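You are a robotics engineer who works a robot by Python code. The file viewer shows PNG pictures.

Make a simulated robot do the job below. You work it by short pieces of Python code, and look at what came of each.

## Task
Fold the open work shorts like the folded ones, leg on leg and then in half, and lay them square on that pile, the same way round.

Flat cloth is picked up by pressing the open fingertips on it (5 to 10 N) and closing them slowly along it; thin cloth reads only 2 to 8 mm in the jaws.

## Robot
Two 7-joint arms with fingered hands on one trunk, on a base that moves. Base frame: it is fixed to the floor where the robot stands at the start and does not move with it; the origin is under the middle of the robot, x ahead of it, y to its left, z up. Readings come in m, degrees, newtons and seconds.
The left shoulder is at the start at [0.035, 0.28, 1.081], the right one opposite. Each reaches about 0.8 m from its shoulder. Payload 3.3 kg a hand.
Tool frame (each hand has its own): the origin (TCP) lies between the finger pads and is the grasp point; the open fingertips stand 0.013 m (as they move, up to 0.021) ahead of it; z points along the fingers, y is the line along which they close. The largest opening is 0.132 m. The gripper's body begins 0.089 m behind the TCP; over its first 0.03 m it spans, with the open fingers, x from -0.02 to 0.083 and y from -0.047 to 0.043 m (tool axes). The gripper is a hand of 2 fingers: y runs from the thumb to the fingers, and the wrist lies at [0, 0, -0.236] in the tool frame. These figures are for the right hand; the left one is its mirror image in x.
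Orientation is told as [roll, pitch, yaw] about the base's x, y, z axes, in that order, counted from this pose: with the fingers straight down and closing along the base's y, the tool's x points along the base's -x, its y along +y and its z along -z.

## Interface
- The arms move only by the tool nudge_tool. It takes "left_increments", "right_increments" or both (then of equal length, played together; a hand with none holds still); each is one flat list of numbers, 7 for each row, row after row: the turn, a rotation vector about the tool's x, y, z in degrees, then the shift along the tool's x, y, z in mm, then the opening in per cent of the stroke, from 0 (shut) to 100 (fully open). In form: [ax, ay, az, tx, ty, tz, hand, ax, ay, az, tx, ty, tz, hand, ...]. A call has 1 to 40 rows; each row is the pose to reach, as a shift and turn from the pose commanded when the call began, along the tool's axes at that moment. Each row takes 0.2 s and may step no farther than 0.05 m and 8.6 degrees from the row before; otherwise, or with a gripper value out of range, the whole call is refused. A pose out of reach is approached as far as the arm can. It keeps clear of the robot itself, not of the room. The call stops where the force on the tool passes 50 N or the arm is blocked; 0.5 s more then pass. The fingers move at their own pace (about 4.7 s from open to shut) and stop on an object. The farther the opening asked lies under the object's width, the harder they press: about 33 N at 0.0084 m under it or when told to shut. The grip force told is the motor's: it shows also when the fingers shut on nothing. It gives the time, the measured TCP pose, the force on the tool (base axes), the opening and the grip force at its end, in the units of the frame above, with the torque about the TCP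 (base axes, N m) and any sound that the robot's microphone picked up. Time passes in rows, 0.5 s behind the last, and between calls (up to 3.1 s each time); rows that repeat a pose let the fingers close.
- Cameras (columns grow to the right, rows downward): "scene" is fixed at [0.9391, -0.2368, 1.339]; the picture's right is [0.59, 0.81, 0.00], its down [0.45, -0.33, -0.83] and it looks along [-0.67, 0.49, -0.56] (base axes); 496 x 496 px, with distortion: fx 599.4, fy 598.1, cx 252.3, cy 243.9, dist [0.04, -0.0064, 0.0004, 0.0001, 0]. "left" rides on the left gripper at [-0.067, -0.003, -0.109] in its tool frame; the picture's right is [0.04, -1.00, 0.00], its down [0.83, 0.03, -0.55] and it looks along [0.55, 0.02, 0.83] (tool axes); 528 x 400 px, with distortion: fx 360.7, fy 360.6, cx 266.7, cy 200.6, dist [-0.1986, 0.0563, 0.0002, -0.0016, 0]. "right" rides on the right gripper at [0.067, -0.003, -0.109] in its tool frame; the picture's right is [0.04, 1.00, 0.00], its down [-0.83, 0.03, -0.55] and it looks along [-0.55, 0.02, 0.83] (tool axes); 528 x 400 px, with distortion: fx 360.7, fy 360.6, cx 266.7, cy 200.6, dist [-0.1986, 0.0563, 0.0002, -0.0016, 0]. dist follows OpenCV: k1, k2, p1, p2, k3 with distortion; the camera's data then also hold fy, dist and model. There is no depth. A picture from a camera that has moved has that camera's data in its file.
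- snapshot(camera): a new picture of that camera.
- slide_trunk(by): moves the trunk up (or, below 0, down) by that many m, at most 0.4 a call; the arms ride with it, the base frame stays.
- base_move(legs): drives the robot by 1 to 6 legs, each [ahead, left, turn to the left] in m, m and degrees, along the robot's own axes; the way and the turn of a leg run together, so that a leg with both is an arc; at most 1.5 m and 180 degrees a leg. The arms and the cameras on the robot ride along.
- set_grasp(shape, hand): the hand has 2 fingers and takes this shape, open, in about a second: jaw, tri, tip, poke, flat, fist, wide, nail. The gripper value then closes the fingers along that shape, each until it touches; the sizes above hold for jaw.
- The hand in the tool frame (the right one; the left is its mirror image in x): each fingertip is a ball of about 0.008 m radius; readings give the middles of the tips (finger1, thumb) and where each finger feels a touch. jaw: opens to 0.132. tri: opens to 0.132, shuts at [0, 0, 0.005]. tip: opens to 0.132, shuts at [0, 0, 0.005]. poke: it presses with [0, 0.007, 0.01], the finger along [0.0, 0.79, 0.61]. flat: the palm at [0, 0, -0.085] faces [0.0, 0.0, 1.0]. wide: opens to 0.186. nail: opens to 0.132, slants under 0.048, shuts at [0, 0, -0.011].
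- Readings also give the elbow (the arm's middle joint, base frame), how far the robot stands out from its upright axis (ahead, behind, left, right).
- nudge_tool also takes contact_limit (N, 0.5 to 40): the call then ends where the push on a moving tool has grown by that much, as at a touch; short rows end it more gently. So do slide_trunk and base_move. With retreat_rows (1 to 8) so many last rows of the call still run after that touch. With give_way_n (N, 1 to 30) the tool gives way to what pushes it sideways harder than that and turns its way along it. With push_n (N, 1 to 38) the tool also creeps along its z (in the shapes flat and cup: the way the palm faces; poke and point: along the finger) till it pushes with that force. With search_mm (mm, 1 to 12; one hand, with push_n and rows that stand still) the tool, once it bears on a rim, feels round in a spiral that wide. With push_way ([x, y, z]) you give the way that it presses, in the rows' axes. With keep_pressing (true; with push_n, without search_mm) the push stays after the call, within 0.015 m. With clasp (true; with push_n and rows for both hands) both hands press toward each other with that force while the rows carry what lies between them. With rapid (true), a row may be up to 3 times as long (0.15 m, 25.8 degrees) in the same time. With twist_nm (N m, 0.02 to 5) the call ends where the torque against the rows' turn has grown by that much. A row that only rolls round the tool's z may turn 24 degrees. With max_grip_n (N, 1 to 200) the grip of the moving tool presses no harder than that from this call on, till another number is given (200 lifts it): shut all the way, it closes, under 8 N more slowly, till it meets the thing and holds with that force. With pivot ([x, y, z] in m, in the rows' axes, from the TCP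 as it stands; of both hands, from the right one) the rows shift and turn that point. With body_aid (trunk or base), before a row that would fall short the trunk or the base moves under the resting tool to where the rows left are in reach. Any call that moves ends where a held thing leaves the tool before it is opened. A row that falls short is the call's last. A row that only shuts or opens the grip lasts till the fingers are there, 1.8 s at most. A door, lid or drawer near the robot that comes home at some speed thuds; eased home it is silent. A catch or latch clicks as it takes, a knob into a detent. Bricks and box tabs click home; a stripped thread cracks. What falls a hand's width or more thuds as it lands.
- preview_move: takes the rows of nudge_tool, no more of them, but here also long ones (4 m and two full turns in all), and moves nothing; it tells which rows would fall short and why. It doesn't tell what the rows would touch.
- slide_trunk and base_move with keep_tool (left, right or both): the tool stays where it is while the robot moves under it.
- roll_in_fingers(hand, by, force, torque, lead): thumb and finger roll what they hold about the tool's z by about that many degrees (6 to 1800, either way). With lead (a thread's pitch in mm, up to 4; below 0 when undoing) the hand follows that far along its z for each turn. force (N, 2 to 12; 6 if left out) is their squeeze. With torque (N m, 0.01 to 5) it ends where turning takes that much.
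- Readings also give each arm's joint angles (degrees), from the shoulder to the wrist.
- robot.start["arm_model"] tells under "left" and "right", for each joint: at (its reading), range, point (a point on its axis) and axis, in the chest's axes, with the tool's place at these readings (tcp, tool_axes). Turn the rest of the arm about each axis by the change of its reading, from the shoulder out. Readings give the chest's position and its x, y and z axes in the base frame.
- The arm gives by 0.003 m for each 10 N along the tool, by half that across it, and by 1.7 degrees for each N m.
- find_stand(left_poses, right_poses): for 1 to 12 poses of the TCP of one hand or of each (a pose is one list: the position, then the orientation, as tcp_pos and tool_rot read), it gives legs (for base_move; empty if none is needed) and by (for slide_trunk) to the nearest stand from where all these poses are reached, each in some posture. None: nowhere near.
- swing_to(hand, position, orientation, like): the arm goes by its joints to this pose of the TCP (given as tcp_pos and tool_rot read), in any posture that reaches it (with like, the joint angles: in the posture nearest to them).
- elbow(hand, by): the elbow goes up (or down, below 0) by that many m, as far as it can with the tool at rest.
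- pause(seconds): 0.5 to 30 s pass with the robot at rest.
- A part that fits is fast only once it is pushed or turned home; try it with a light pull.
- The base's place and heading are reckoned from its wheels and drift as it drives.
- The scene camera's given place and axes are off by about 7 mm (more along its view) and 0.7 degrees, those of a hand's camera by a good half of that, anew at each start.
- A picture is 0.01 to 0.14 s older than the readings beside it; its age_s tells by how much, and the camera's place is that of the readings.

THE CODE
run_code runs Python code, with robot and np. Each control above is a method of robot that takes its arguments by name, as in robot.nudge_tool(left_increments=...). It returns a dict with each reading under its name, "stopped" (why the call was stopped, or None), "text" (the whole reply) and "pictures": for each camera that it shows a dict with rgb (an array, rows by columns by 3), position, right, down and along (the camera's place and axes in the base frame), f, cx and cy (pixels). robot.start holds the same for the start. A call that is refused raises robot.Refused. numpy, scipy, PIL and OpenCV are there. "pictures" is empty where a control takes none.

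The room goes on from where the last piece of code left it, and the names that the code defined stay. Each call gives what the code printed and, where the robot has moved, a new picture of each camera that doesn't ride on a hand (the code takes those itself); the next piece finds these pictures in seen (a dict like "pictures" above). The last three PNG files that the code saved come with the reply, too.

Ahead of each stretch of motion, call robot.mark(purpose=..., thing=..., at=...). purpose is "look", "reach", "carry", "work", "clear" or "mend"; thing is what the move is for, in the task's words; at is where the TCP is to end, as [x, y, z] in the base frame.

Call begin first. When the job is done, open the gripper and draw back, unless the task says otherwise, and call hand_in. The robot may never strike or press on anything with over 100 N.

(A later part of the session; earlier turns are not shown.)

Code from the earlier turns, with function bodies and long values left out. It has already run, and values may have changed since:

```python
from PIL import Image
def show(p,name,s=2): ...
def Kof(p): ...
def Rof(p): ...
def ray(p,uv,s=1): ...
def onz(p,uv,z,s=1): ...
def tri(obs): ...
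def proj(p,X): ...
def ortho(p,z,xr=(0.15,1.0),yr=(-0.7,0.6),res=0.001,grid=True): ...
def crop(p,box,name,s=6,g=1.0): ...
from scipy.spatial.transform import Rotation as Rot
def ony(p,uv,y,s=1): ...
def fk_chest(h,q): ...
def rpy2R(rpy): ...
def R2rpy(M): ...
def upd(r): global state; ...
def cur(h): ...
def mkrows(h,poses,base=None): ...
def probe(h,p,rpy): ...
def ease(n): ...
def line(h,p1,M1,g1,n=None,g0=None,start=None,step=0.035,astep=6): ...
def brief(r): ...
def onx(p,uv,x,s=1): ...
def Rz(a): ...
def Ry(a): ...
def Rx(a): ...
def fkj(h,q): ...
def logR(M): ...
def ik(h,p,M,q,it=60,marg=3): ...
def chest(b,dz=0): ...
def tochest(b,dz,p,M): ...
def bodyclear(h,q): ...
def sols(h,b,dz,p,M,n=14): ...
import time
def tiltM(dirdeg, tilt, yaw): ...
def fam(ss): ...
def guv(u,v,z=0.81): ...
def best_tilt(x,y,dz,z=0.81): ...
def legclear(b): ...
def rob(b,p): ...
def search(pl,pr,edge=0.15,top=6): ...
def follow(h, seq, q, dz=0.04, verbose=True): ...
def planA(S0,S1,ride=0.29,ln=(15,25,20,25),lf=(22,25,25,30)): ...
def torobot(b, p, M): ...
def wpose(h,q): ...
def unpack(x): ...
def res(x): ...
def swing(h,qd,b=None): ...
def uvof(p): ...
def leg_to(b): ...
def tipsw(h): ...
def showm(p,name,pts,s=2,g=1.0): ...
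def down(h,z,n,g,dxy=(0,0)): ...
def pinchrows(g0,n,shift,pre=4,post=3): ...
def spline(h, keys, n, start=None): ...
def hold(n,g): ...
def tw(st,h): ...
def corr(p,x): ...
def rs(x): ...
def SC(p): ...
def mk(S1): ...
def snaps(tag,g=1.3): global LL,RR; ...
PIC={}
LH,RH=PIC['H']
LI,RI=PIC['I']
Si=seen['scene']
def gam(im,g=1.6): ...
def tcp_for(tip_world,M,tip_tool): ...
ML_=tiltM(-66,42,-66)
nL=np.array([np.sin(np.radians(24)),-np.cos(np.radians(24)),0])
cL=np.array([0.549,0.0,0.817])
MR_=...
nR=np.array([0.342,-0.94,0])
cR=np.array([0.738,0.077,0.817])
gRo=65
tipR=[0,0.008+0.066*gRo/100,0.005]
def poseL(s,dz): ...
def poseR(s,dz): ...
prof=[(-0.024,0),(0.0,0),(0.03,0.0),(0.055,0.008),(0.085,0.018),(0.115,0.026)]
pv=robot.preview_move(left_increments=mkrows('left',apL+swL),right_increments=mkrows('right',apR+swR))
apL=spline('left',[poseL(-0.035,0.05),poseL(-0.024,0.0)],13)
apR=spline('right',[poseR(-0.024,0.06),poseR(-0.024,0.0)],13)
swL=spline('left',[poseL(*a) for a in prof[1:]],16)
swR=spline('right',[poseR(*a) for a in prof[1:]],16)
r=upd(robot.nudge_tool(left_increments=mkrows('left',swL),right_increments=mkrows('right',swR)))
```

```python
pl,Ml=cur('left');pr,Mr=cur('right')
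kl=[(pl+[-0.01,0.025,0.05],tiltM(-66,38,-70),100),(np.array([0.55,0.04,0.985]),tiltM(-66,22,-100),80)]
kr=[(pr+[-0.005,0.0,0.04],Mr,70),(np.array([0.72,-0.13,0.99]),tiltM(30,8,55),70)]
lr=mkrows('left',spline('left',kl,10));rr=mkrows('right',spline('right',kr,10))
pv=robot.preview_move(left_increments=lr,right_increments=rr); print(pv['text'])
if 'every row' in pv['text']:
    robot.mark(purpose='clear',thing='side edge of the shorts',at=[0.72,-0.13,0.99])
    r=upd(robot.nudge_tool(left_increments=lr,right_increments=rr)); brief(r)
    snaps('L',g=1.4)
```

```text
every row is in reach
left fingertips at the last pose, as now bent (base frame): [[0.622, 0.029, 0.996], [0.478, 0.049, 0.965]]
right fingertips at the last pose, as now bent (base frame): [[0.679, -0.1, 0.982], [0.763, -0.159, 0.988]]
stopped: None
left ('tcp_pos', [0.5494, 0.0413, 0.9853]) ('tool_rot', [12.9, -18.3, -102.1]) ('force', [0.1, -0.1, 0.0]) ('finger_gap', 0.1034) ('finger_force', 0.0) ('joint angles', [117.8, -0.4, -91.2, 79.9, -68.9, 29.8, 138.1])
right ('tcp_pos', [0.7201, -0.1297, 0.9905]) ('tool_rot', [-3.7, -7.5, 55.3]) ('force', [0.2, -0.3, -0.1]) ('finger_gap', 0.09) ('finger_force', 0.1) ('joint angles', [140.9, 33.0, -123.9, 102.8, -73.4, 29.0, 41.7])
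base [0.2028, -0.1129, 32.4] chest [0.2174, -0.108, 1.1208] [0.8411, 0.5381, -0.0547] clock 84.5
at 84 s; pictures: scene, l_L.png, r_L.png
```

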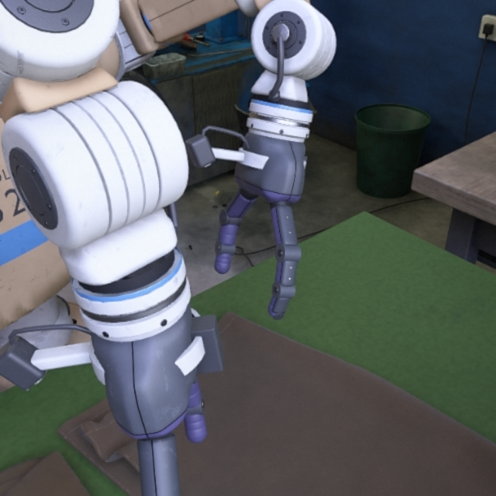

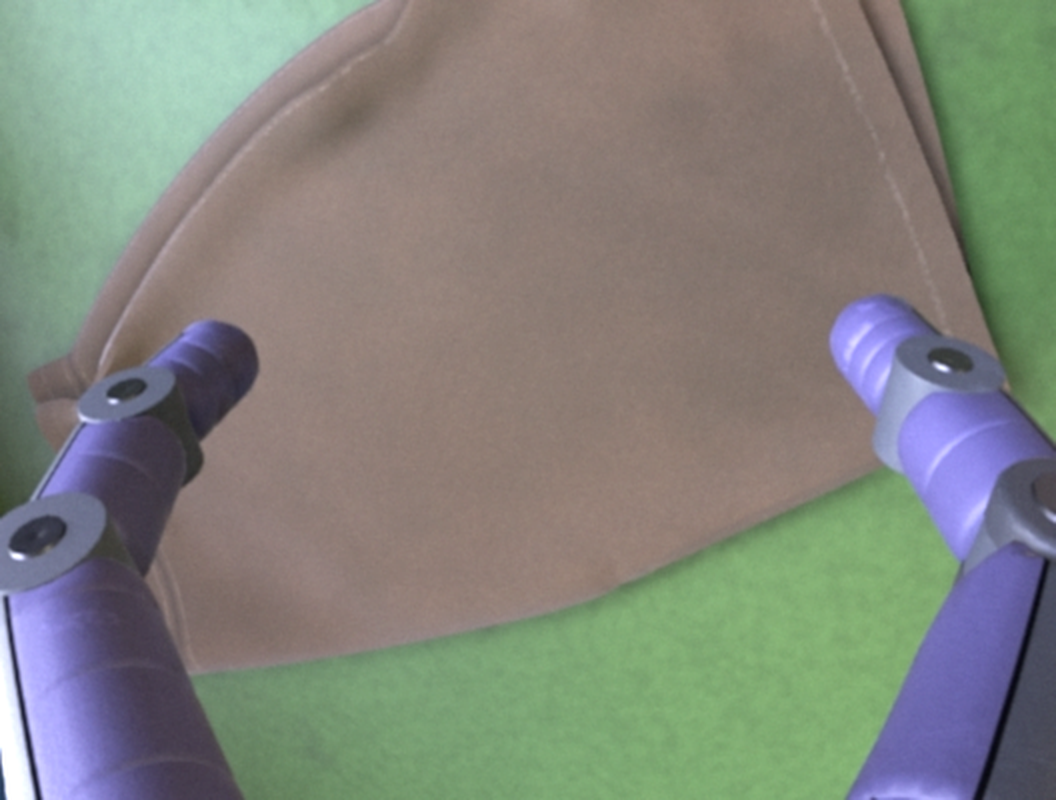

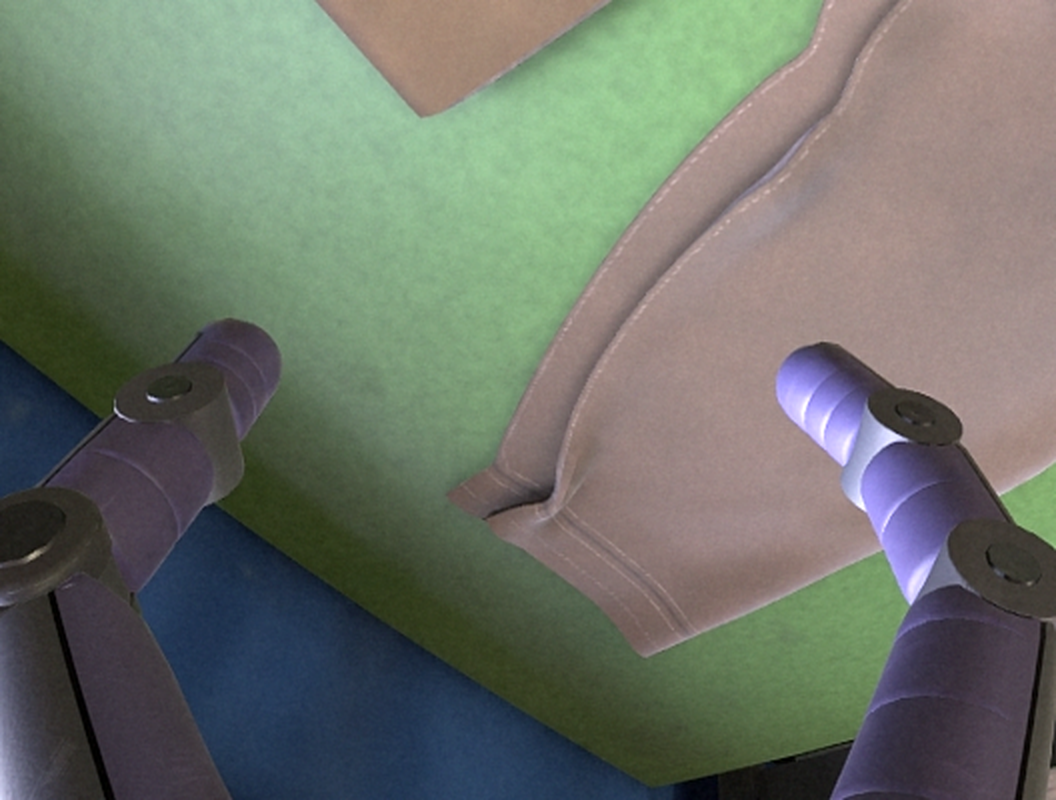

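```python
L_,R_=PIC['L'];Sl=seen['scene']
kw=dict(xr=(0.38,0.95),yr=(-0.2,0.28),res=0.001)
Image.fromarray(np.hstack([gam(ortho(SC(Sl),0.812,**kw),1.9),gam(ortho(L_,0.812,**kw),1.3),gam(ortho(R_,0.812,**kw),1.3)])).save('cmp.png')
crop(Sl,(40,380,170,496),'c1.png',8,2.4)
for nm,a,b in [('top notch',(L_,(388,40)),(R_,(838,106))),('top wb seam at fold',(L_,(200,670)),(R_,(688,633))),('bottom wb corner',(L_,(28,374)),(R_,(447,495)))]:
    X,e=tri([ray(a[0],a[1],2),ray(b[0],b[1],2)]);print(nm,X.round(3),uvof(X),np.round(e,4))
print('pile corner',onz(R_,(422,118),0.833,2),'bottom notch',onz(R_,(810,50),0.808,2))
```

```text
top notch [ 0.632 -0.074  0.818] [ 0.194 -0.259] [0.0015 0.0015]
top wb seam at fold [0.834 0.227 0.816] [0.435 0.012] [0.003 0.003]
bottom wb corner [0.901 0.035 0.809] [ 0.476 -0.187] [0.0016 0.0016]
pile corner [ 0.76728027 -0.1514104   0.833     ] bottom notch [ 0.63340564 -0.09452172  0.808     ]
at 84 s; pictures: cmp.png, c1.png
```

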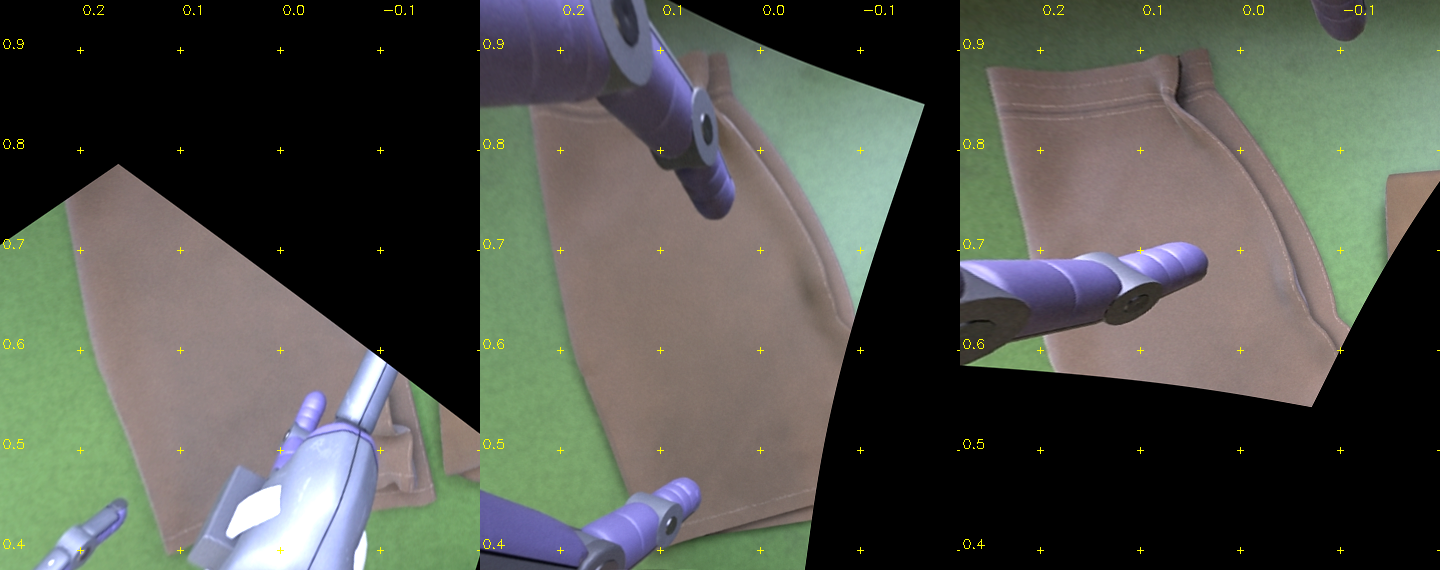

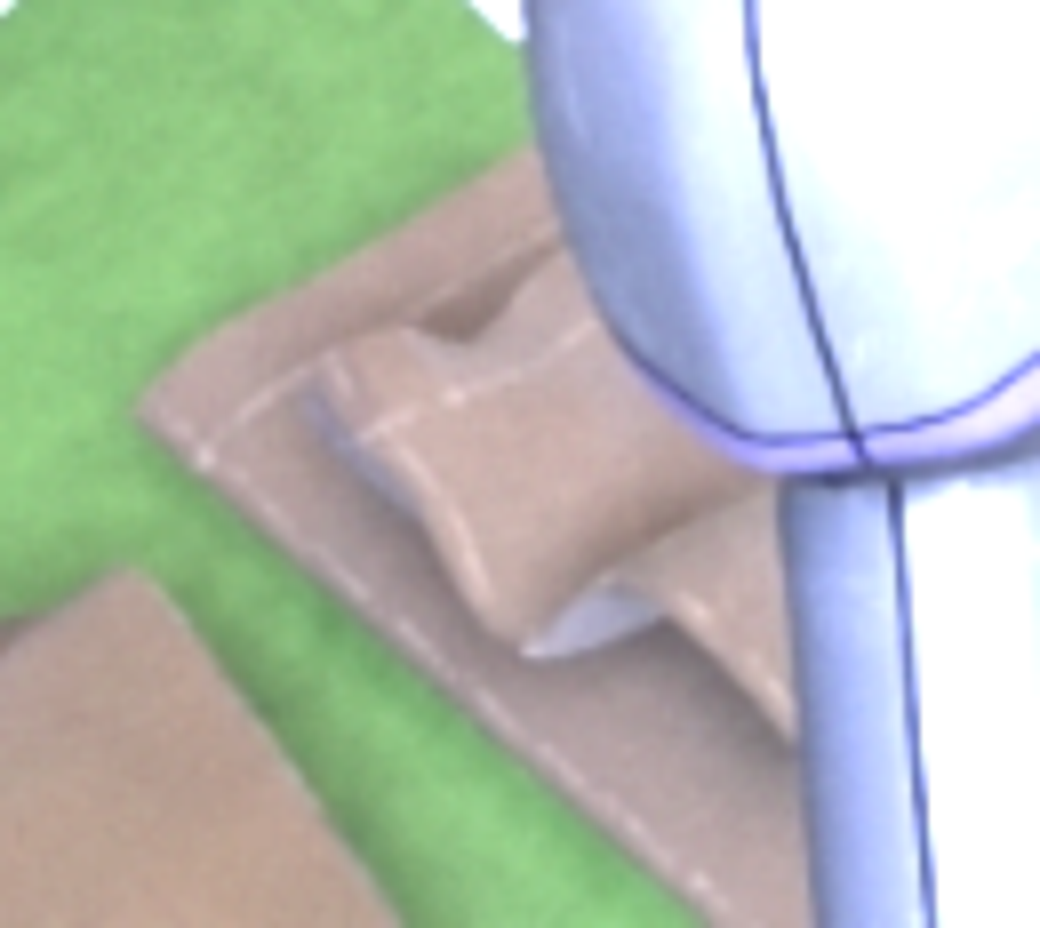

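```python
MLs=tiltM(-82,34,-82); MRs=tiltM(15,24,15)
cLs=guv(0.086,-0.255,0.822); cRs=guv(0.385,-0.135,0.822)
gLs=42;gRs=45
kl=[(tcp_for(cLs+[0,0.01,0.05],MLs,[0,0,0.005]),MLs,gLs),(tcp_for(cLs+[0,0,0.012],MLs,[0,0,0.005]),MLs,gLs)]
kr=[(tcp_for(cRs+[-0.01,-0.015,0.05],MRs,[0,0,0.005]),MRs,gRs),(tcp_for(cRs+[0,0,0.012],MRs,[0,0,0.005]),MRs,gRs)]
a_l=spline('left',kl,12);a_r=spline('right',kr,12)
endL=[(kl[-1][0]+guv(0,-0.02,0)-guv(0,0,0.018),MLs,gLs)];endR=[(kr[-1][0]+guv(0,-0.025,0)-guv(0,0,0.018),MRs,gRs)]
pv=robot.preview_move(left_increments=mkrows('left',a_l+endL),right_increments=mkrows('right',a_r+endR)); print(pv['text'])
if 'every row' in pv['text']:
    robot.mark(purpose='work',thing='smooth the upper leg out to the lower leg\'s edge',at=[float(v) for v in endL[0][0]])
    r=upd(robot.nudge_tool(left_increments=mkrows('left',a_l),right_increments=mkrows('right',a_r))); brief(r)
    snaps('M',g=1.4)
    for h,p_,nm in [('left',LL,'l_M.png'),('right',RR,'r_M.png')]:
        T=tipsw(h); showm(p_,nm,[[t[0],t[1],0.812] for t in T],g=1.4); print(h,[ (t.round(3),uvof(t)) for t in T])
```

```text
every row is in reach
left fingertips at the last pose, as now bent (base frame): [[0.587, -0.096, 0.815], [0.466, -0.112, 0.816]]
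right fingertips at the last pose, as now bent (base frame): [[0.793, 0.102, 0.814], [0.821, -0.002, 0.814]]
stopped: None
left ('tcp_pos', [0.5234, -0.0818, 0.8375]) ('tool_rot', [-0.2, -33.5, -82.0]) ('force', [0.0, -0.1, 0.0]) ('finger_gap', 0.0552) ('finger_force', 0.0) ('joint angles', [90.1, -8.5, -92.4, 81.9, -56.8, 10.9, 158.0])
right ('tcp_pos', [0.8017, 0.0746, 0.8364]) ('tool_rot', [0.2, -23.6, 15.3]) ('force', [0.4, -0.2, -0.5]) ('finger_gap', 0.0584) ('finger_force', 0.1) ('joint angles', [104.0, -4.4, -126.3, 48.0, -61.0, 9.8, 75.2])
base [0.2028, -0.1129, 32.4] chest [0.2178, -0.107, 1.1224] [0.8411, 0.5381, -0.0549] clock 88.0
left [(array([ 0.559, -0.08 ,  0.834]), array([ 0.121, -0.255])), (array([ 0.488, -0.089,  0.834]), array([ 0.05 , -0.254]))]
right [(array([0.794, 0.111, 0.832]), array([ 0.379, -0.097])), (array([0.814, 0.039, 0.832]), array([ 0.389, -0.172]))]
at 88 s; pictures: scene, l_M.png, r_M.png
```

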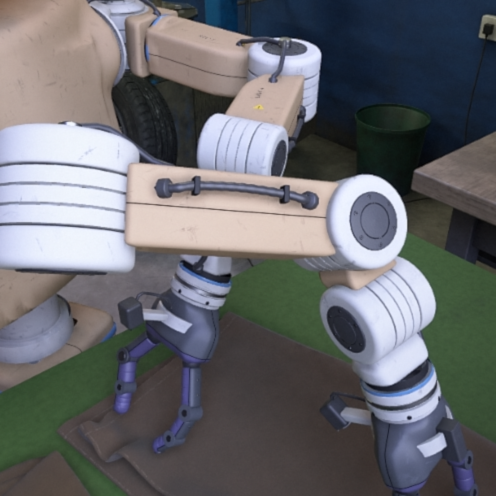

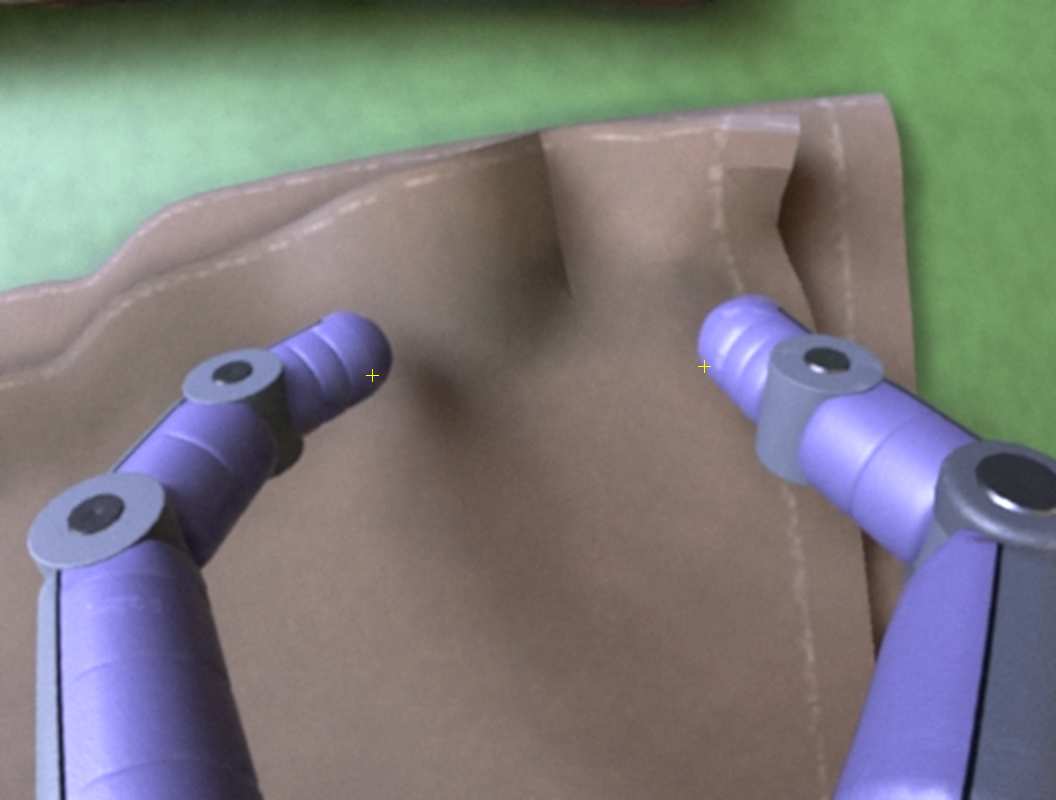

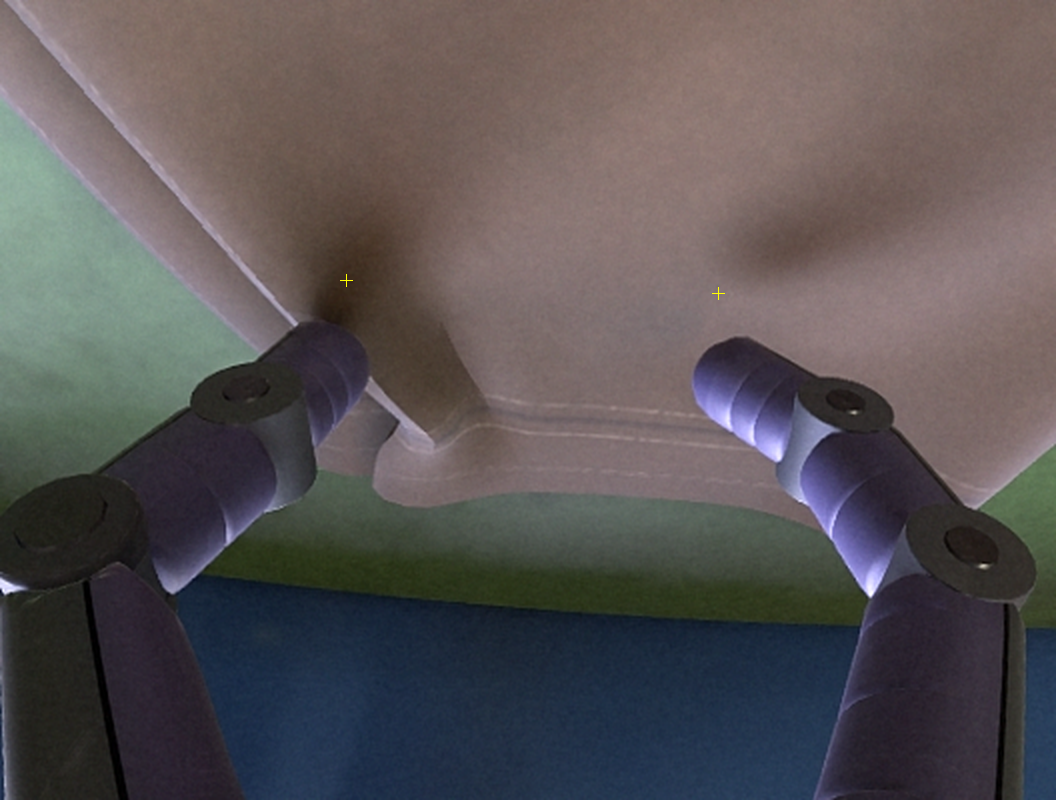

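```python
def gd(du,dv,dz=0): return guv(du,dv,dz)-guv(0,0,0)
pl,Ml=cur('left');pr,Mr=cur('right')
a_l=[(pl+gd(0,-0.012*min(1,s*1.5),-0.0205*s),Ml,42) for s in np.arange(1,5)/4]
a_r=[(pr+gd(0,0,-0.0185*s),Mr,45) for s in np.arange(1,5)/4]
r=upd(robot.nudge_tool(left_increments=mkrows('left',a_l),right_increments=mkrows('right',a_r))); brief(r); print(tipsw('left'),tipsw('right'))
pl,Ml=cur('left');pr,Mr=cur('right')
n=8
a_l=[(pl,Ml,42)]*2+[(pl+gd(-0.012*s,-0.014*s),Ml,42+20*s) for s in np.arange(1,n+1)/n]
a_r=[(pr,Mr,45)]*2+[(pr+gd(0,-0.022*s),Mr,45) for s in np.arange(1,n+1)/n]
r=upd(robot.nudge_tool(left_increments=mkrows('left',a_l),right_increments=mkrows('right',a_r),push_n=2)); brief(r); print(tipsw('left'),tipsw('right'))
snaps('N',g=1.4)
```

```text
stopped: None
left ('tcp_pos', [0.5247, -0.0938, 0.8176]) ('tool_rot', [-0.2, -33.6, -82.1]) ('force', [0.0, -0.2, 2.6]) ('finger_gap', 0.0552) ('finger_force', 0.1) ('joint angles', [87.6, -10.9, -94.2, 79.0, -55.3, 9.5, 156.5])
right ('tcp_pos', [0.8022, 0.0743, 0.8187]) ('tool_rot', [0.2, -23.6, 15.3]) ('force', [0.3, 0.0, 0.3]) ('finger_gap', 0.0584) ('finger_force', 0.0) ('joint angles', [101.7, -4.7, -126.8, 46.8, -59.7, 8.7, 75.0])
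base [0.2028, -0.1129, 32.4] chest [0.2176, -0.107, 1.1225] [0.8411, 0.5381, -0.0547] clock 89.2
[array([ 0.56017588, -0.09202087,  0.8139977 ]), array([ 0.48955718, -0.10112076,  0.81395596])] [array([0.79435657, 0.11094531, 0.81463286]), array([0.81440398, 0.03825921, 0.81452335])]
stopped: None
left ('tcp_pos', [0.5152, -0.108, 0.8184]) ('tool_rot', [-0.2, -33.5, -82.0]) ('force', [0.2, 0.3, 0.8]) ('finger_gap', 0.0823) ('finger_force', 0.1) ('joint angles', [86.9, -12.0, -93.5, 81.1, -55.7, 7.0, 158.8])
right ('tcp_pos', [0.8053, 0.0523, 0.8172]) ('tool_rot', [0.4, -23.6, 15.2]) ('force', [-0.1, 1.8, 3.0]) ('finger_gap', 0.0595) ('finger_force', 0.1) ('joint angles', [103.1, 1.5, -124.6, 56.3, -59.4, 4.0, 76.6])
base [0.2028, -0.1129, 32.4] chest [0.2174, -0.1072, 1.1225] [0.8411, 0.5381, -0.0544] clock 91.7
[array([ 0.56492461, -0.10339029,  0.81375418]), array([ 0.46609967, -0.11655637,  0.81501685])] [array([0.79704003, 0.08999032, 0.81232636]), array([0.81748788, 0.01626805, 0.81290187])]
at 92 s; pictures: scene, l_N.png, r_N.png
```

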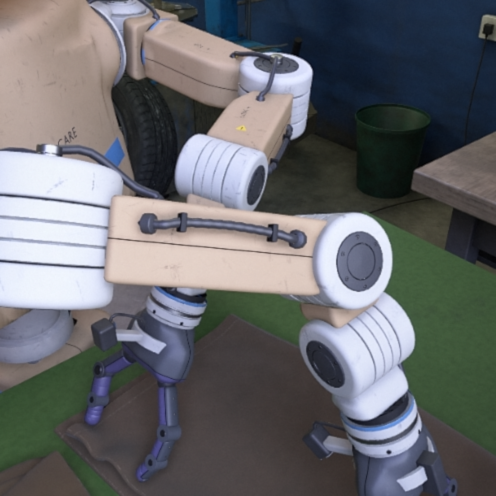

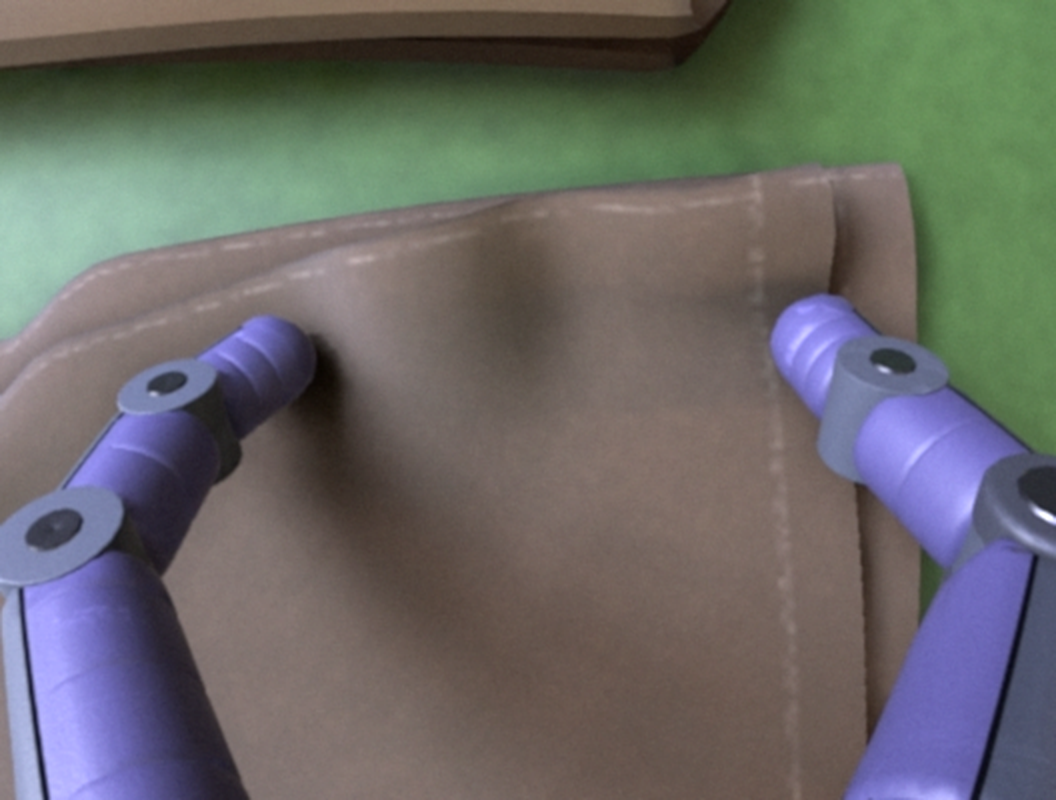

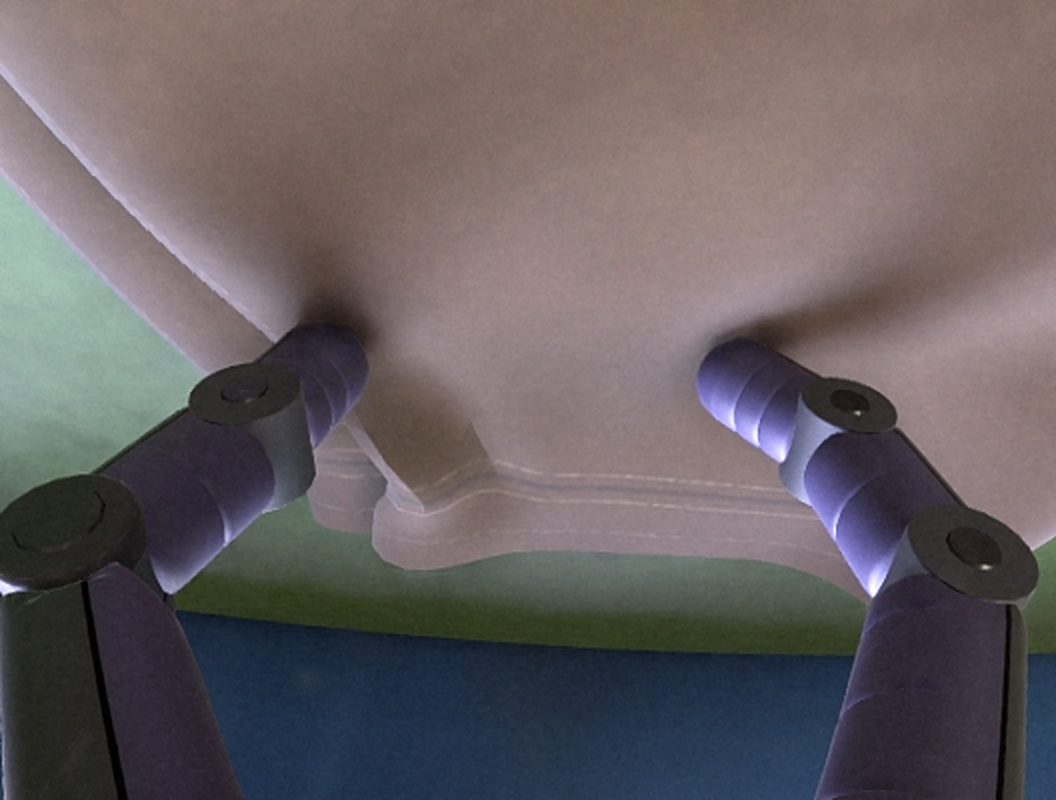

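```python
PY=3.8 # pile's yaw
def pile(a,b,z):
    # a: along the fold edge from the far-left corner toward me; b: from the fold edge toward the waistband
    t=np.radians(PY); return np.array([0.765-a*np.cos(t)+b*np.sin(t),-0.151-a*np.sin(t)-b*np.cos(t),z])
def layM(th,fwd=0):
    t=np.radians(PY); return Rot.from_rotvec(np.radians(fwd)*np.array([np.sin(t),-np.cos(t),0])).as_matrix()@tiltM(-90+PY,th,PY)
def feas(h,b,p,M,seeds,dz=0.04,marg=5):
    pc,Mc=tochest(b,dz,p,M)
    for s in seeds:
        q,e=ik(h,pc,Mc,s,it=50,marg=marg)
        if e<1e-3 and bodyclear(h,q)>0.025: return q
    return None
sR=[np.radians(s) for s in ([120,0,-100,80,-70,40,90],[90,-10,-95,80,-55,10,100])]
sL=[np.radians(s) for s in ([120,0,-110,70,-70,40,-80],[95,20,-110,70,-40,0,-80])]
t=time.time()
for hd in (-35,-25,-15,-5):
    for by in (0.0,0.05,0.1,0.15,0.2):
        for bx in (0.18,0.12):
            b=(bx-0.068*(by-0.1),by,hd)
            if legclear(b)<0.015: continue
            rn=[th for th in (20,35,45,55,65) if feas('right',b,pile(0.235,0.04,0.86),layM(th),sR) is not None]
            rf=[th for th in (20,35,45,55,65) if feas('left',b,pile(0.04,0.04,0.86),layM(th),sL) is not None]
            print(np.round(b,3),round(legclear(b),3),'near',rn,'far',rf)
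print(time.time()-t)
```

```text
[  0.187   0.    -35.   ] 0.124 near [] far [20, 35, 45, 55, 65]
[  0.127   0.    -35.   ] 0.168 near [] far [20, 35, 45, 55, 65]
[  0.183   0.05  -35.   ] 0.128 near [] far [20, 35, 45, 55, 65]
[  0.123   0.05  -35.   ] 0.163 near [] far [35, 45, 55, 65]
[  0.18   0.1  -35.  ] 0.089 near [] far [35, 45, 55, 65]
[  0.12   0.1  -35.  ] 0.124 near [] far [35, 45, 55, 65]
[  0.177   0.15  -35.   ] 0.05 near [] far [35, 45, 55, 65]
[  0.117   0.15  -35.   ] 0.085 near [] far [55, 65]
[  0.113   0.2   -35.   ] 0.046 near [] far []
[  0.187   0.    -25.   ] 0.11 near [] far [20, 35, 45, 55, 65]
[  0.127   0.    -25.   ] 0.143 near [] far [35, 45, 55, 65]
[  0.183   0.05  -25.   ] 0.138 near [] far [35, 45, 55, 65]
[  0.123   0.05  -25.   ] 0.164 near [] far [45, 55, 65]
[  0.18   0.1  -25.  ] 0.095 near [20] far [45, 55, 65]
[  0.12   0.1  -25.  ] 0.12 near [] far []
[  0.177   0.15  -25.   ] 0.051 near [20] far [65]
[  0.117   0.15  -25.   ] 0.076 near [] far []
[  0.113   0.2   -25.   ] 0.032 near [20] far []
[  0.187   0.    -15.   ] 0.12 near [20] far [35, 45, 55, 65]
[  0.127   0.    -15.   ] 0.139 near [] far []
[  0.183   0.05  -15.   ] 0.136 near [20] far [45, 55, 65]
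[  0.123   0.05  -15.   ] 0.152 near [20] far []
[  0.18   0.1  -15.  ] 0.089 near [20, 35] far []
[  0.12   0.1  -15.  ] 0.104 near [20] far []
[  0.177   0.15  -15.   ] 0.041 near [20, 35, 45] far []
[  0.117   0.15  -15.   ] 0.057 near [20, 35] far []
[ 0.187  0.    -5.   ] 0.151 near [20] far [55, 65]
[ 0.127  0.    -5.   ] 0.157 near [20] far []
[ 0.183  0.05  -5.   ] 0.122 near [20, 35] far []
[ 0.123  0.05  -5.   ] 0.127 near [20, 35] far []
[ 0.18  0.1  -5.  ] 0.072 near [20, 35, 45] far []
[ 0.12  0.1  -5.  ] 0.077 near [20, 35] far []
[ 0.177  0.15  -5.   ] 0.023 near [20, 35, 45] far []
[ 0.117  0.15  -5.   ] 0.028 near [20, 35] far []
3.71647310256958
at 92 s; pictures: none, as the robot has not moved
```

```python
for hd in (-20,-12,-5):
    for by in (0.04,0.08,0.12):
        b=(0.19-0.068*(by-0.1),by,hd)
        print(np.round(b,3),round(legclear(b),3))
        for f in (-15,0,15):
            print('     near fwd',f,[th for th in (20,30,35,40,45,55) if feas('right',b,pile(0.235,0.04,0.86),layM(th,f),sR) is not None],end=';')
        print()
        for f in (0,15,25):
            print('     far fwd',f,[th for th in (20,35,45,55,65) if feas('left',b,pile(0.04,0.04,0.86),layM(th,f),sL) is not None],end=';')
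        print()
print(layM(45,15)[:,2])
```

```text
[  0.194   0.04  -20.   ] 0.145
     near fwd -15 [];     near fwd 0 [20];     near fwd 15 [20];
     far fwd 0 [35, 45, 55, 65];     far fwd 15 [35, 45, 55, 65];     far fwd 25 [20, 35, 45, 55, 65];
[  0.191   0.08  -20.   ] 0.108
     near fwd -15 [];     near fwd 0 [20];     near fwd 15 [20, 30];
     far fwd 0 [45, 55, 65];     far fwd 15 [35, 45, 55, 65];     far fwd 25 [35, 45, 55, 65];
[  0.189   0.12  -20.   ] 0.071
     near fwd -15 [20];     near fwd 0 [20, 30, 35];     near fwd 15 [20, 30, 35];
     far fwd 0 [55, 65];     far fwd 15 [45, 55, 65];     far fwd 25 [45, 55, 65];
[  0.194   0.04  -12.   ] 0.141
     near fwd -15 [20];     near fwd 0 [20, 30];     near fwd 15 [20, 30];
     far fwd 0 [45, 55, 65];     far fwd 15 [45, 55, 65];     far fwd 25 [35, 45, 55, 65];
[  0.191   0.08  -12.   ] 0.102
     near fwd -15 [20, 30];     near fwd 0 [20, 30, 35];     near fwd 15 [20, 30, 35];
     far fwd 0 [];     far fwd 15 [55, 65];     far fwd 25 [45, 55, 65];
[  0.189   0.12  -12.   ] 0.064
     near fwd -15 [20, 30, 35];     near fwd 0 [20, 30, 35, 40];     near fwd 15 [20, 30, 35, 40];
     far fwd 0 [];     far fwd 15 [];     far fwd 25 [];
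[ 0.194  0.04  -5.   ] 0.131
     near fwd -15 [20, 30];     near fwd 0 [20, 30, 35];     near fwd 15 [20, 30, 35];
     far fwd 0 [];     far fwd 15 [55, 65];     far fwd 25 [55, 65];
[ 0.191  0.08  -5.   ] 0.091
     near fwd -15 [20, 30, 35, 40];     near fwd 0 [20, 30, 35, 40];     near fwd 15 [20, 30, 35, 40];
     far fwd 0 [];     far fwd 15 [];     far fwd 25 [];
[ 0.189  0.12  -5.   ] 0.052
     near fwd -15 [20, 30, 35];     near fwd 0 [20, 30, 35, 40, 45];     near fwd 15 [20, 30, 35, 40, 45];
     far fwd 0 [];     far fwd 15 [];     far fwd 25 [];
[ 0.22947307 -0.69342322 -0.6830127 ]
at 92 s; pictures: none, as the robot has not moved
```

```python
ZP=0.833
def pairpose(c,phi,z,thL=0,thR=0,fL=0,fR=0,sep=0.185):
    # ridge direction phi (toward the left hand), centre c; th: lean toward phi-90, f: lean along the ridge
    e=np.array([np.cos(np.radians(phi)),np.sin(np.radians(phi)),0]);c=np.array([c[0],c[1],z])
    def M(th,f): return Rot.from_rotvec(np.radians(f)*np.array([e[1],-e[0],0])).as_matrix()@tiltM(phi-90,th,phi)
    return (c+e*sep/2,M(thL,fL)),(c-e*sep/2,M(thR,fR))
def laypose(b,h,thL,thR,fL,fR=0): return pairpose(pile(0.1375,b,0),PY,ZP+h,thL,thR,fL,fR)
S3=(0.195,0.03,0);S4=(0.195,-0.08,-33);S5=(0.19,0.075,-14)
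print(legclear(S3),legclear(S4),legclear(S5))
c3=guv(0.21,-0.1375)
def ridepair(pp,b0,b1):
    Rr=Rz(b1[2]-b0[2]); return tuple((np.array([b1[0],b1[1],0])+Rr@(p-np.array([b0[0],b0[1],0])),Rr@M) for p,M in pp)
start=laypose(0.29,0.25,50,22,15)
seq=[('hover',S3,pairpose(c3,96,0.95)),('pinch',S3,pairpose(c3,96,0.816)),('lift',S3,pairpose(c3,96,1.04)),('rot',S3,ridepair(start,S4,S3)),('ride',S4,start),
     ('mid',S4,laypose(0.17,0.125,55,15,15)),('mid2',S5,laypose(0.17,0.125,55,15,15)),('end',S5,laypose(0.04,0.027,55,35,15))]
follow('left',[(n,b,*pp[0]) for n,b,pp in seq],np.radians([125,0,-110,70,-75,45,-20]));
follow('right',[(n,b,*pp[1]) for n,b,pp in seq],np.radians([125,0,-110,70,-75,45,-20]));
```

```text
0.13000000000000003 0.05961081335476742 0.10953365768993052
   left hover [0.427 0.11 ] [ 124.    3. -111.   78.  -78.   34.  -11.] err 0.000 clear 0.068
   left pinch [0.427 0.11 ] [ 108.    3. -116.   81.  -68.   18.   -6.] err 0.000 clear 0.078
   left lift [0.427 0.11 ] [ 138.   -4. -121.   66.  -81.   54.  -22.] err 0.000 clear 0.049
   left rot [ 0.654 -0.008] [ 123.   -1. -125.   52.  -25.   23.  -69.] err 0.000 clear 0.060
   left ride [ 0.654 -0.008] [ 123.   -1. -125.   52.  -25.   23.  -69.] err 0.000 clear 0.060
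   left mid [0.583 0.088] [ 117.   28. -129.   97.  -10.   -8.  -80.] err 0.000 clear 0.134
   left mid2 [ 0.622 -0.256] [  96.  -20. -115.   36.  -15.   15.  -90.] err 0.072 clear 0.021
   left end [ 0.582 -0.132] [  91.   -7. -119.   48.   -9.   11.  -95.] err 0.000 clear 0.054
   right hover [ 0.446 -0.074] [ 125.   -8. -119.   64.  -74.   42.  -26.] err 0.000 clear 0.043
   right pinch [ 0.446 -0.074] [ 108.   -6. -121.   68.  -65.   25.  -20.] err 0.000 clear 0.056
   right lift [ 0.446 -0.074] [ 136.  -18. -136.   49.  -78.   68.  -40.] err 0.000 clear 0.015
   right rot [ 0.506 -0.119] [ 144.  -20. -144.   56.  -70.   57.   24.] err 0.023 clear 0.012
   right ride [ 0.506 -0.119] [ 144.  -20. -144.   56.  -70.   57.   24.] err 0.023 clear 0.012
   right mid [ 0.434 -0.023] [ 128.  -20. -115.   64.  -81.   33.   41.] err 0.015 clear 0.006
   right mid2 [ 0.446 -0.312] [ 132.   21. -127.   91.  -81.   25.   41.] err 0.000 clear 0.117
   right end [ 0.406 -0.189] [ 119.  -15. -129.   90.  -81.   19.   74.] err 0.000 clear 0.026
at 92 s; pictures: none, as the robot has not moved
```

```python
path=[(0.29,0.25),(0.245,0.195),(0.2,0.15),(0.15,0.11),(0.1,0.07),(0.04,0.027)]
t=time.time()
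for b in [(0.2,-0.1,-30),(0.2,-0.08,-24),(0.2,-0.04,-24),(0.2,-0.04,-18),(0.2,0.0,-20),(0.195,0.03,-17),(0.19,0.075,-14)]:
    print(b,round(legclear(b),3))
    for bb,h in path:
        near=[th for th in (0,10,20,30,40,50) if feas('right',b,*laypose(bb,h,0,th,0,0)[1],sR,marg=3) is not None]
        near2=[th for th in (0,10,20,30,40,50) if feas('right',b,*laypose(bb,h,0,th,0,15)[1],sR,marg=3) is not None]
        far=[th for th in (30,45,55,65) if feas('left',b,*laypose(bb,h,th,0,18)[0],sL,marg=3) is not None]
        print('    b',bb,'near',near,'near f15',near2,'far',far)
print(time.time()-t)
```

```text
(0.2, -0.1, -30) 0.035
    b 0.29 near [] near f15 [0, 10, 20, 30] far [45, 55, 65]
    b 0.245 near [0] near f15 [0, 10, 20, 30] far [30, 45, 55, 65]
    b 0.2 near [0] near f15 [0, 10, 20] far [30, 45, 55, 65]
    b 0.15 near [] near f15 [0, 10] far [30, 45, 55, 65]
    b 0.1 near [] near f15 [0] far [30, 45, 55, 65]
    b 0.04 near [] near f15 [] far [30, 45, 55, 65]
(0.2, -0.08, -24) 0.034
    b 0.29 near [] near f15 [0, 10, 20, 30, 40] far [55, 65]
    b 0.245 near [0, 10, 20] near f15 [0, 10, 20, 30] far [45, 55, 65]
    b 0.2 near [0, 10, 20] near f15 [0, 10, 20, 30] far [30, 45, 55, 65]
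    b 0.15 near [0, 10] near f15 [0, 10, 20] far [30, 45, 55, 65]
    b 0.1 near [0] near f15 [0, 10] far [30, 45, 55, 65]
    b 0.04 near [] near f15 [0] far [30, 45, 55, 65]
(0.2, -0.04, -24) 0.068
    b 0.29 near [] near f15 [0, 10, 20, 30, 40, 50] far []
    b 0.245 near [0, 10, 20, 30] near f15 [0, 10, 20, 30, 40] far [55, 65]
    b 0.2 near [0, 10, 20] near f15 [0, 10, 20, 30] far [45, 55, 65]
    b 0.15 near [0, 10, 20] near f15 [0, 10, 20, 30] far [30, 45, 55, 65]
    b 0.1 near [0, 10] near f15 [0, 10, 20] far [30, 45, 55, 65]
    b 0.04 near [0] near f15 [0, 10] far [30, 45, 55, 65]
(0.2, -0.04, -18) 0.073
    b 0.29 near [20, 30, 40] near f15 [0, 10, 20, 30, 40, 50] far []
    b 0.245 near [0, 10, 20, 30, 40] near f15 [0, 10, 20, 30, 40, 50] far [65]
    b 0.2 near [0, 10, 20, 30] near f15 [0, 10, 20, 30, 40] far [55, 65]
    b 0.15 near [0, 10, 20] near f15 [0, 10, 20, 30] far [45, 55, 65]
    b 0.1 near [0, 10, 20] near f15 [0, 10, 20] far [30, 45, 55, 65]
    b 0.04 near [0, 10] near f15 [0, 10] far [30, 45, 55, 65]
(0.2, 0.0, -20) 0.108
    b 0.29 near [] near f15 [0, 10, 20, 30, 40, 50] far []
    b 0.245 near [0, 10, 20, 30, 40] near f15 [0, 10, 20, 30, 40, 50] far []
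    b 0.2 near [0, 10, 20, 30, 40] near f15 [0, 10, 20, 30, 40] far [55, 65]
    b 0.15 near [0, 10, 20, 30] near f15 [0, 10, 20, 30] far [45, 55, 65]
    b 0.1 near [0, 10, 20] near f15 [0, 10, 20, 30] far [30, 45, 55, 65]
    b 0.04 near [0, 10] near f15 [0, 10, 20] far [30, 45, 55, 65]
(0.195, 0.03, -17) 0.144
    b 0.29 near [] near f15 [0, 10, 20, 30, 40, 50] far []
    b 0.245 near [0, 10, 20, 30, 40] near f15 [0, 10, 20, 30, 40, 50] far []
    b 0.2 near [0, 10, 20, 30, 40] near f15 [0, 10, 20, 30, 40, 50] far []
    b 0.15 near [0, 10, 20, 30, 40] near f15 [0, 10, 20, 30, 40] far [55, 65]
    b 0.1 near [0, 10, 20, 30] near f15 [0, 10, 20, 30] far [45, 55, 65]
    b 0.04 near [0, 10, 20] near f15 [0, 10, 20] far [30, 45, 55, 65]
(0.19, 0.075, -14) 0.11
    b 0.29 near [] near f15 [0, 10, 20, 30, 40] far []
    b 0.245 near [10, 20, 30] near f15 [0, 10, 20, 30, 40, 50] far []
    b 0.2 near [0, 10, 20, 30, 40] near f15 [0, 10, 20, 30, 40, 50] far []
    b 0.15 near [0, 10, 20, 30, 40, 50] near f15 [0, 10, 20, 30, 40, 50] far []
    b 0.1 near [0, 10, 20, 30, 40] near f15 [0, 10, 20, 30, 40] far []
    b 0.04 near [0, 10, 20, 30] near f15 [0, 10, 20, 30] far [45, 55, 65]
4.303438425064087
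at 92 s; pictures: none, as the robot has not moved
```

```python
S3=(0.195,0.02,0)
hv=pairpose(guv(0.21,-0.14),96,0.97,0,0,12,12,sep=0.2)
hl=torobot(S3,*hv[0]);hr=torobot(S3,*hv[1])
print(hl[0],R2rpy(hl[1]),hr[0],R2rpy(hr[1]))
pl,Ml=cur('left');pr,Mr=cur('right')
kl=[(pl+[0,0.012,0.035],Ml,62),(np.array([0.50,0.04,0.94]),tiltM(-70,15,-125),65),(np.array([0.49,0.16,0.97]),tiltM(90,2,-180),68),(*hl,70)]
kr=[(pr+[-0.005,0,0.035],Mr,45),(np.array([0.73,0.0,0.94]),tiltM(40,12,55),60),(np.array([0.66,0.01,0.97]),tiltM(90,10,100),68),(*hr,70)]
a_l=spline('left',kl,26);a_r=spline('right',kr,26)
lr=mkrows('left',a_l);rr=mkrows('right',a_r)
pv=robot.preview_move(left_increments=lr,right_increments=rr); print(pv['text'])
if 'every row' in pv['text']:
    robot.mark(purpose='reach',thing='half line of the shorts, at the centre fold and at the side seams',at=[float(v) for v in guv(0.21,-0.14,0.816)])
    r=upd(robot.nudge_tool(left_increments=lr,right_increments=rr)); brief(r)
    if not r['stopped']:
        r=upd(robot.base_move(legs=[leg_to(S3)])); brief(r)
        snaps('O',g=1.4)
```

```text
[0.49562959 0.22127549 0.97      ] [  0.  -12.  128.4] [0.61985914 0.0645368  0.97      ] [  0.  -12.  128.4]
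every row is in reach
left fingertips at the last pose, as now bent (base frame): [[0.456, 0.191, 0.963], [0.534, 0.252, 0.964]]
right fingertips at the last pose, as now bent (base frame): [[0.589, 0.044, 0.964], [0.649, 0.091, 0.964]]
stopped: None
left ('tcp_pos', [0.4953, 0.2216, 0.9683]) ('tool_rot', [-0.1, -11.7, 128.3]) ('force', [0.1, 0.2, -0.2]) ('finger_gap', 0.0907) ('finger_force', 0.0) ('joint angles', [136.2, -11.3, -133.1, 75.0, -67.1, 52.7, -9.6])
right ('tcp_pos', [0.6193, 0.0659, 0.9685]) ('tool_rot', [0.4, -11.6, 127.9]) ('force', [-0.4, 0.1, 0.1]) ('finger_gap', 0.0911) ('finger_force', 0.1) ('joint angles', [130.0, 3.4, -122.5, 77.0, -54.5, 46.6, -14.1])
base [0.2028, -0.1129, 32.4] chest [0.2174, -0.1068, 1.1202] [0.8411, 0.538, -0.0554] clock 97.4
stopped: None
left ('tcp_pos', [0.62, 0.1472, 0.9685]) ('tool_rot', [-0.2, -11.8, 96.2]) ('force', [0.3, -0.1, 0.1]) ('finger_gap', 0.0907) ('finger_force', 0.1) ('joint angles', [136.2, -11.3, -133.0, 75.0, -67.2, 52.7, -9.4])
right ('tcp_pos', [0.6423, -0.0502, 0.9692]) ('tool_rot', [0.3, -11.7, 95.6]) ('force', [-0.1, 0.1, 0.1]) ('finger_gap', 0.0911) ('finger_force', 0.1) ('joint angles', [130.1, 3.5, -122.4, 77.1, -54.6, 46.4, -14.0])
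base [0.195, 0.0202, 0.2] chest [0.2101, 0.0175, 1.1203] [0.9985, 0.0075, -0.0551] clock 99.4
at 99 s; pictures: scene, l_O.png, r_O.png
```

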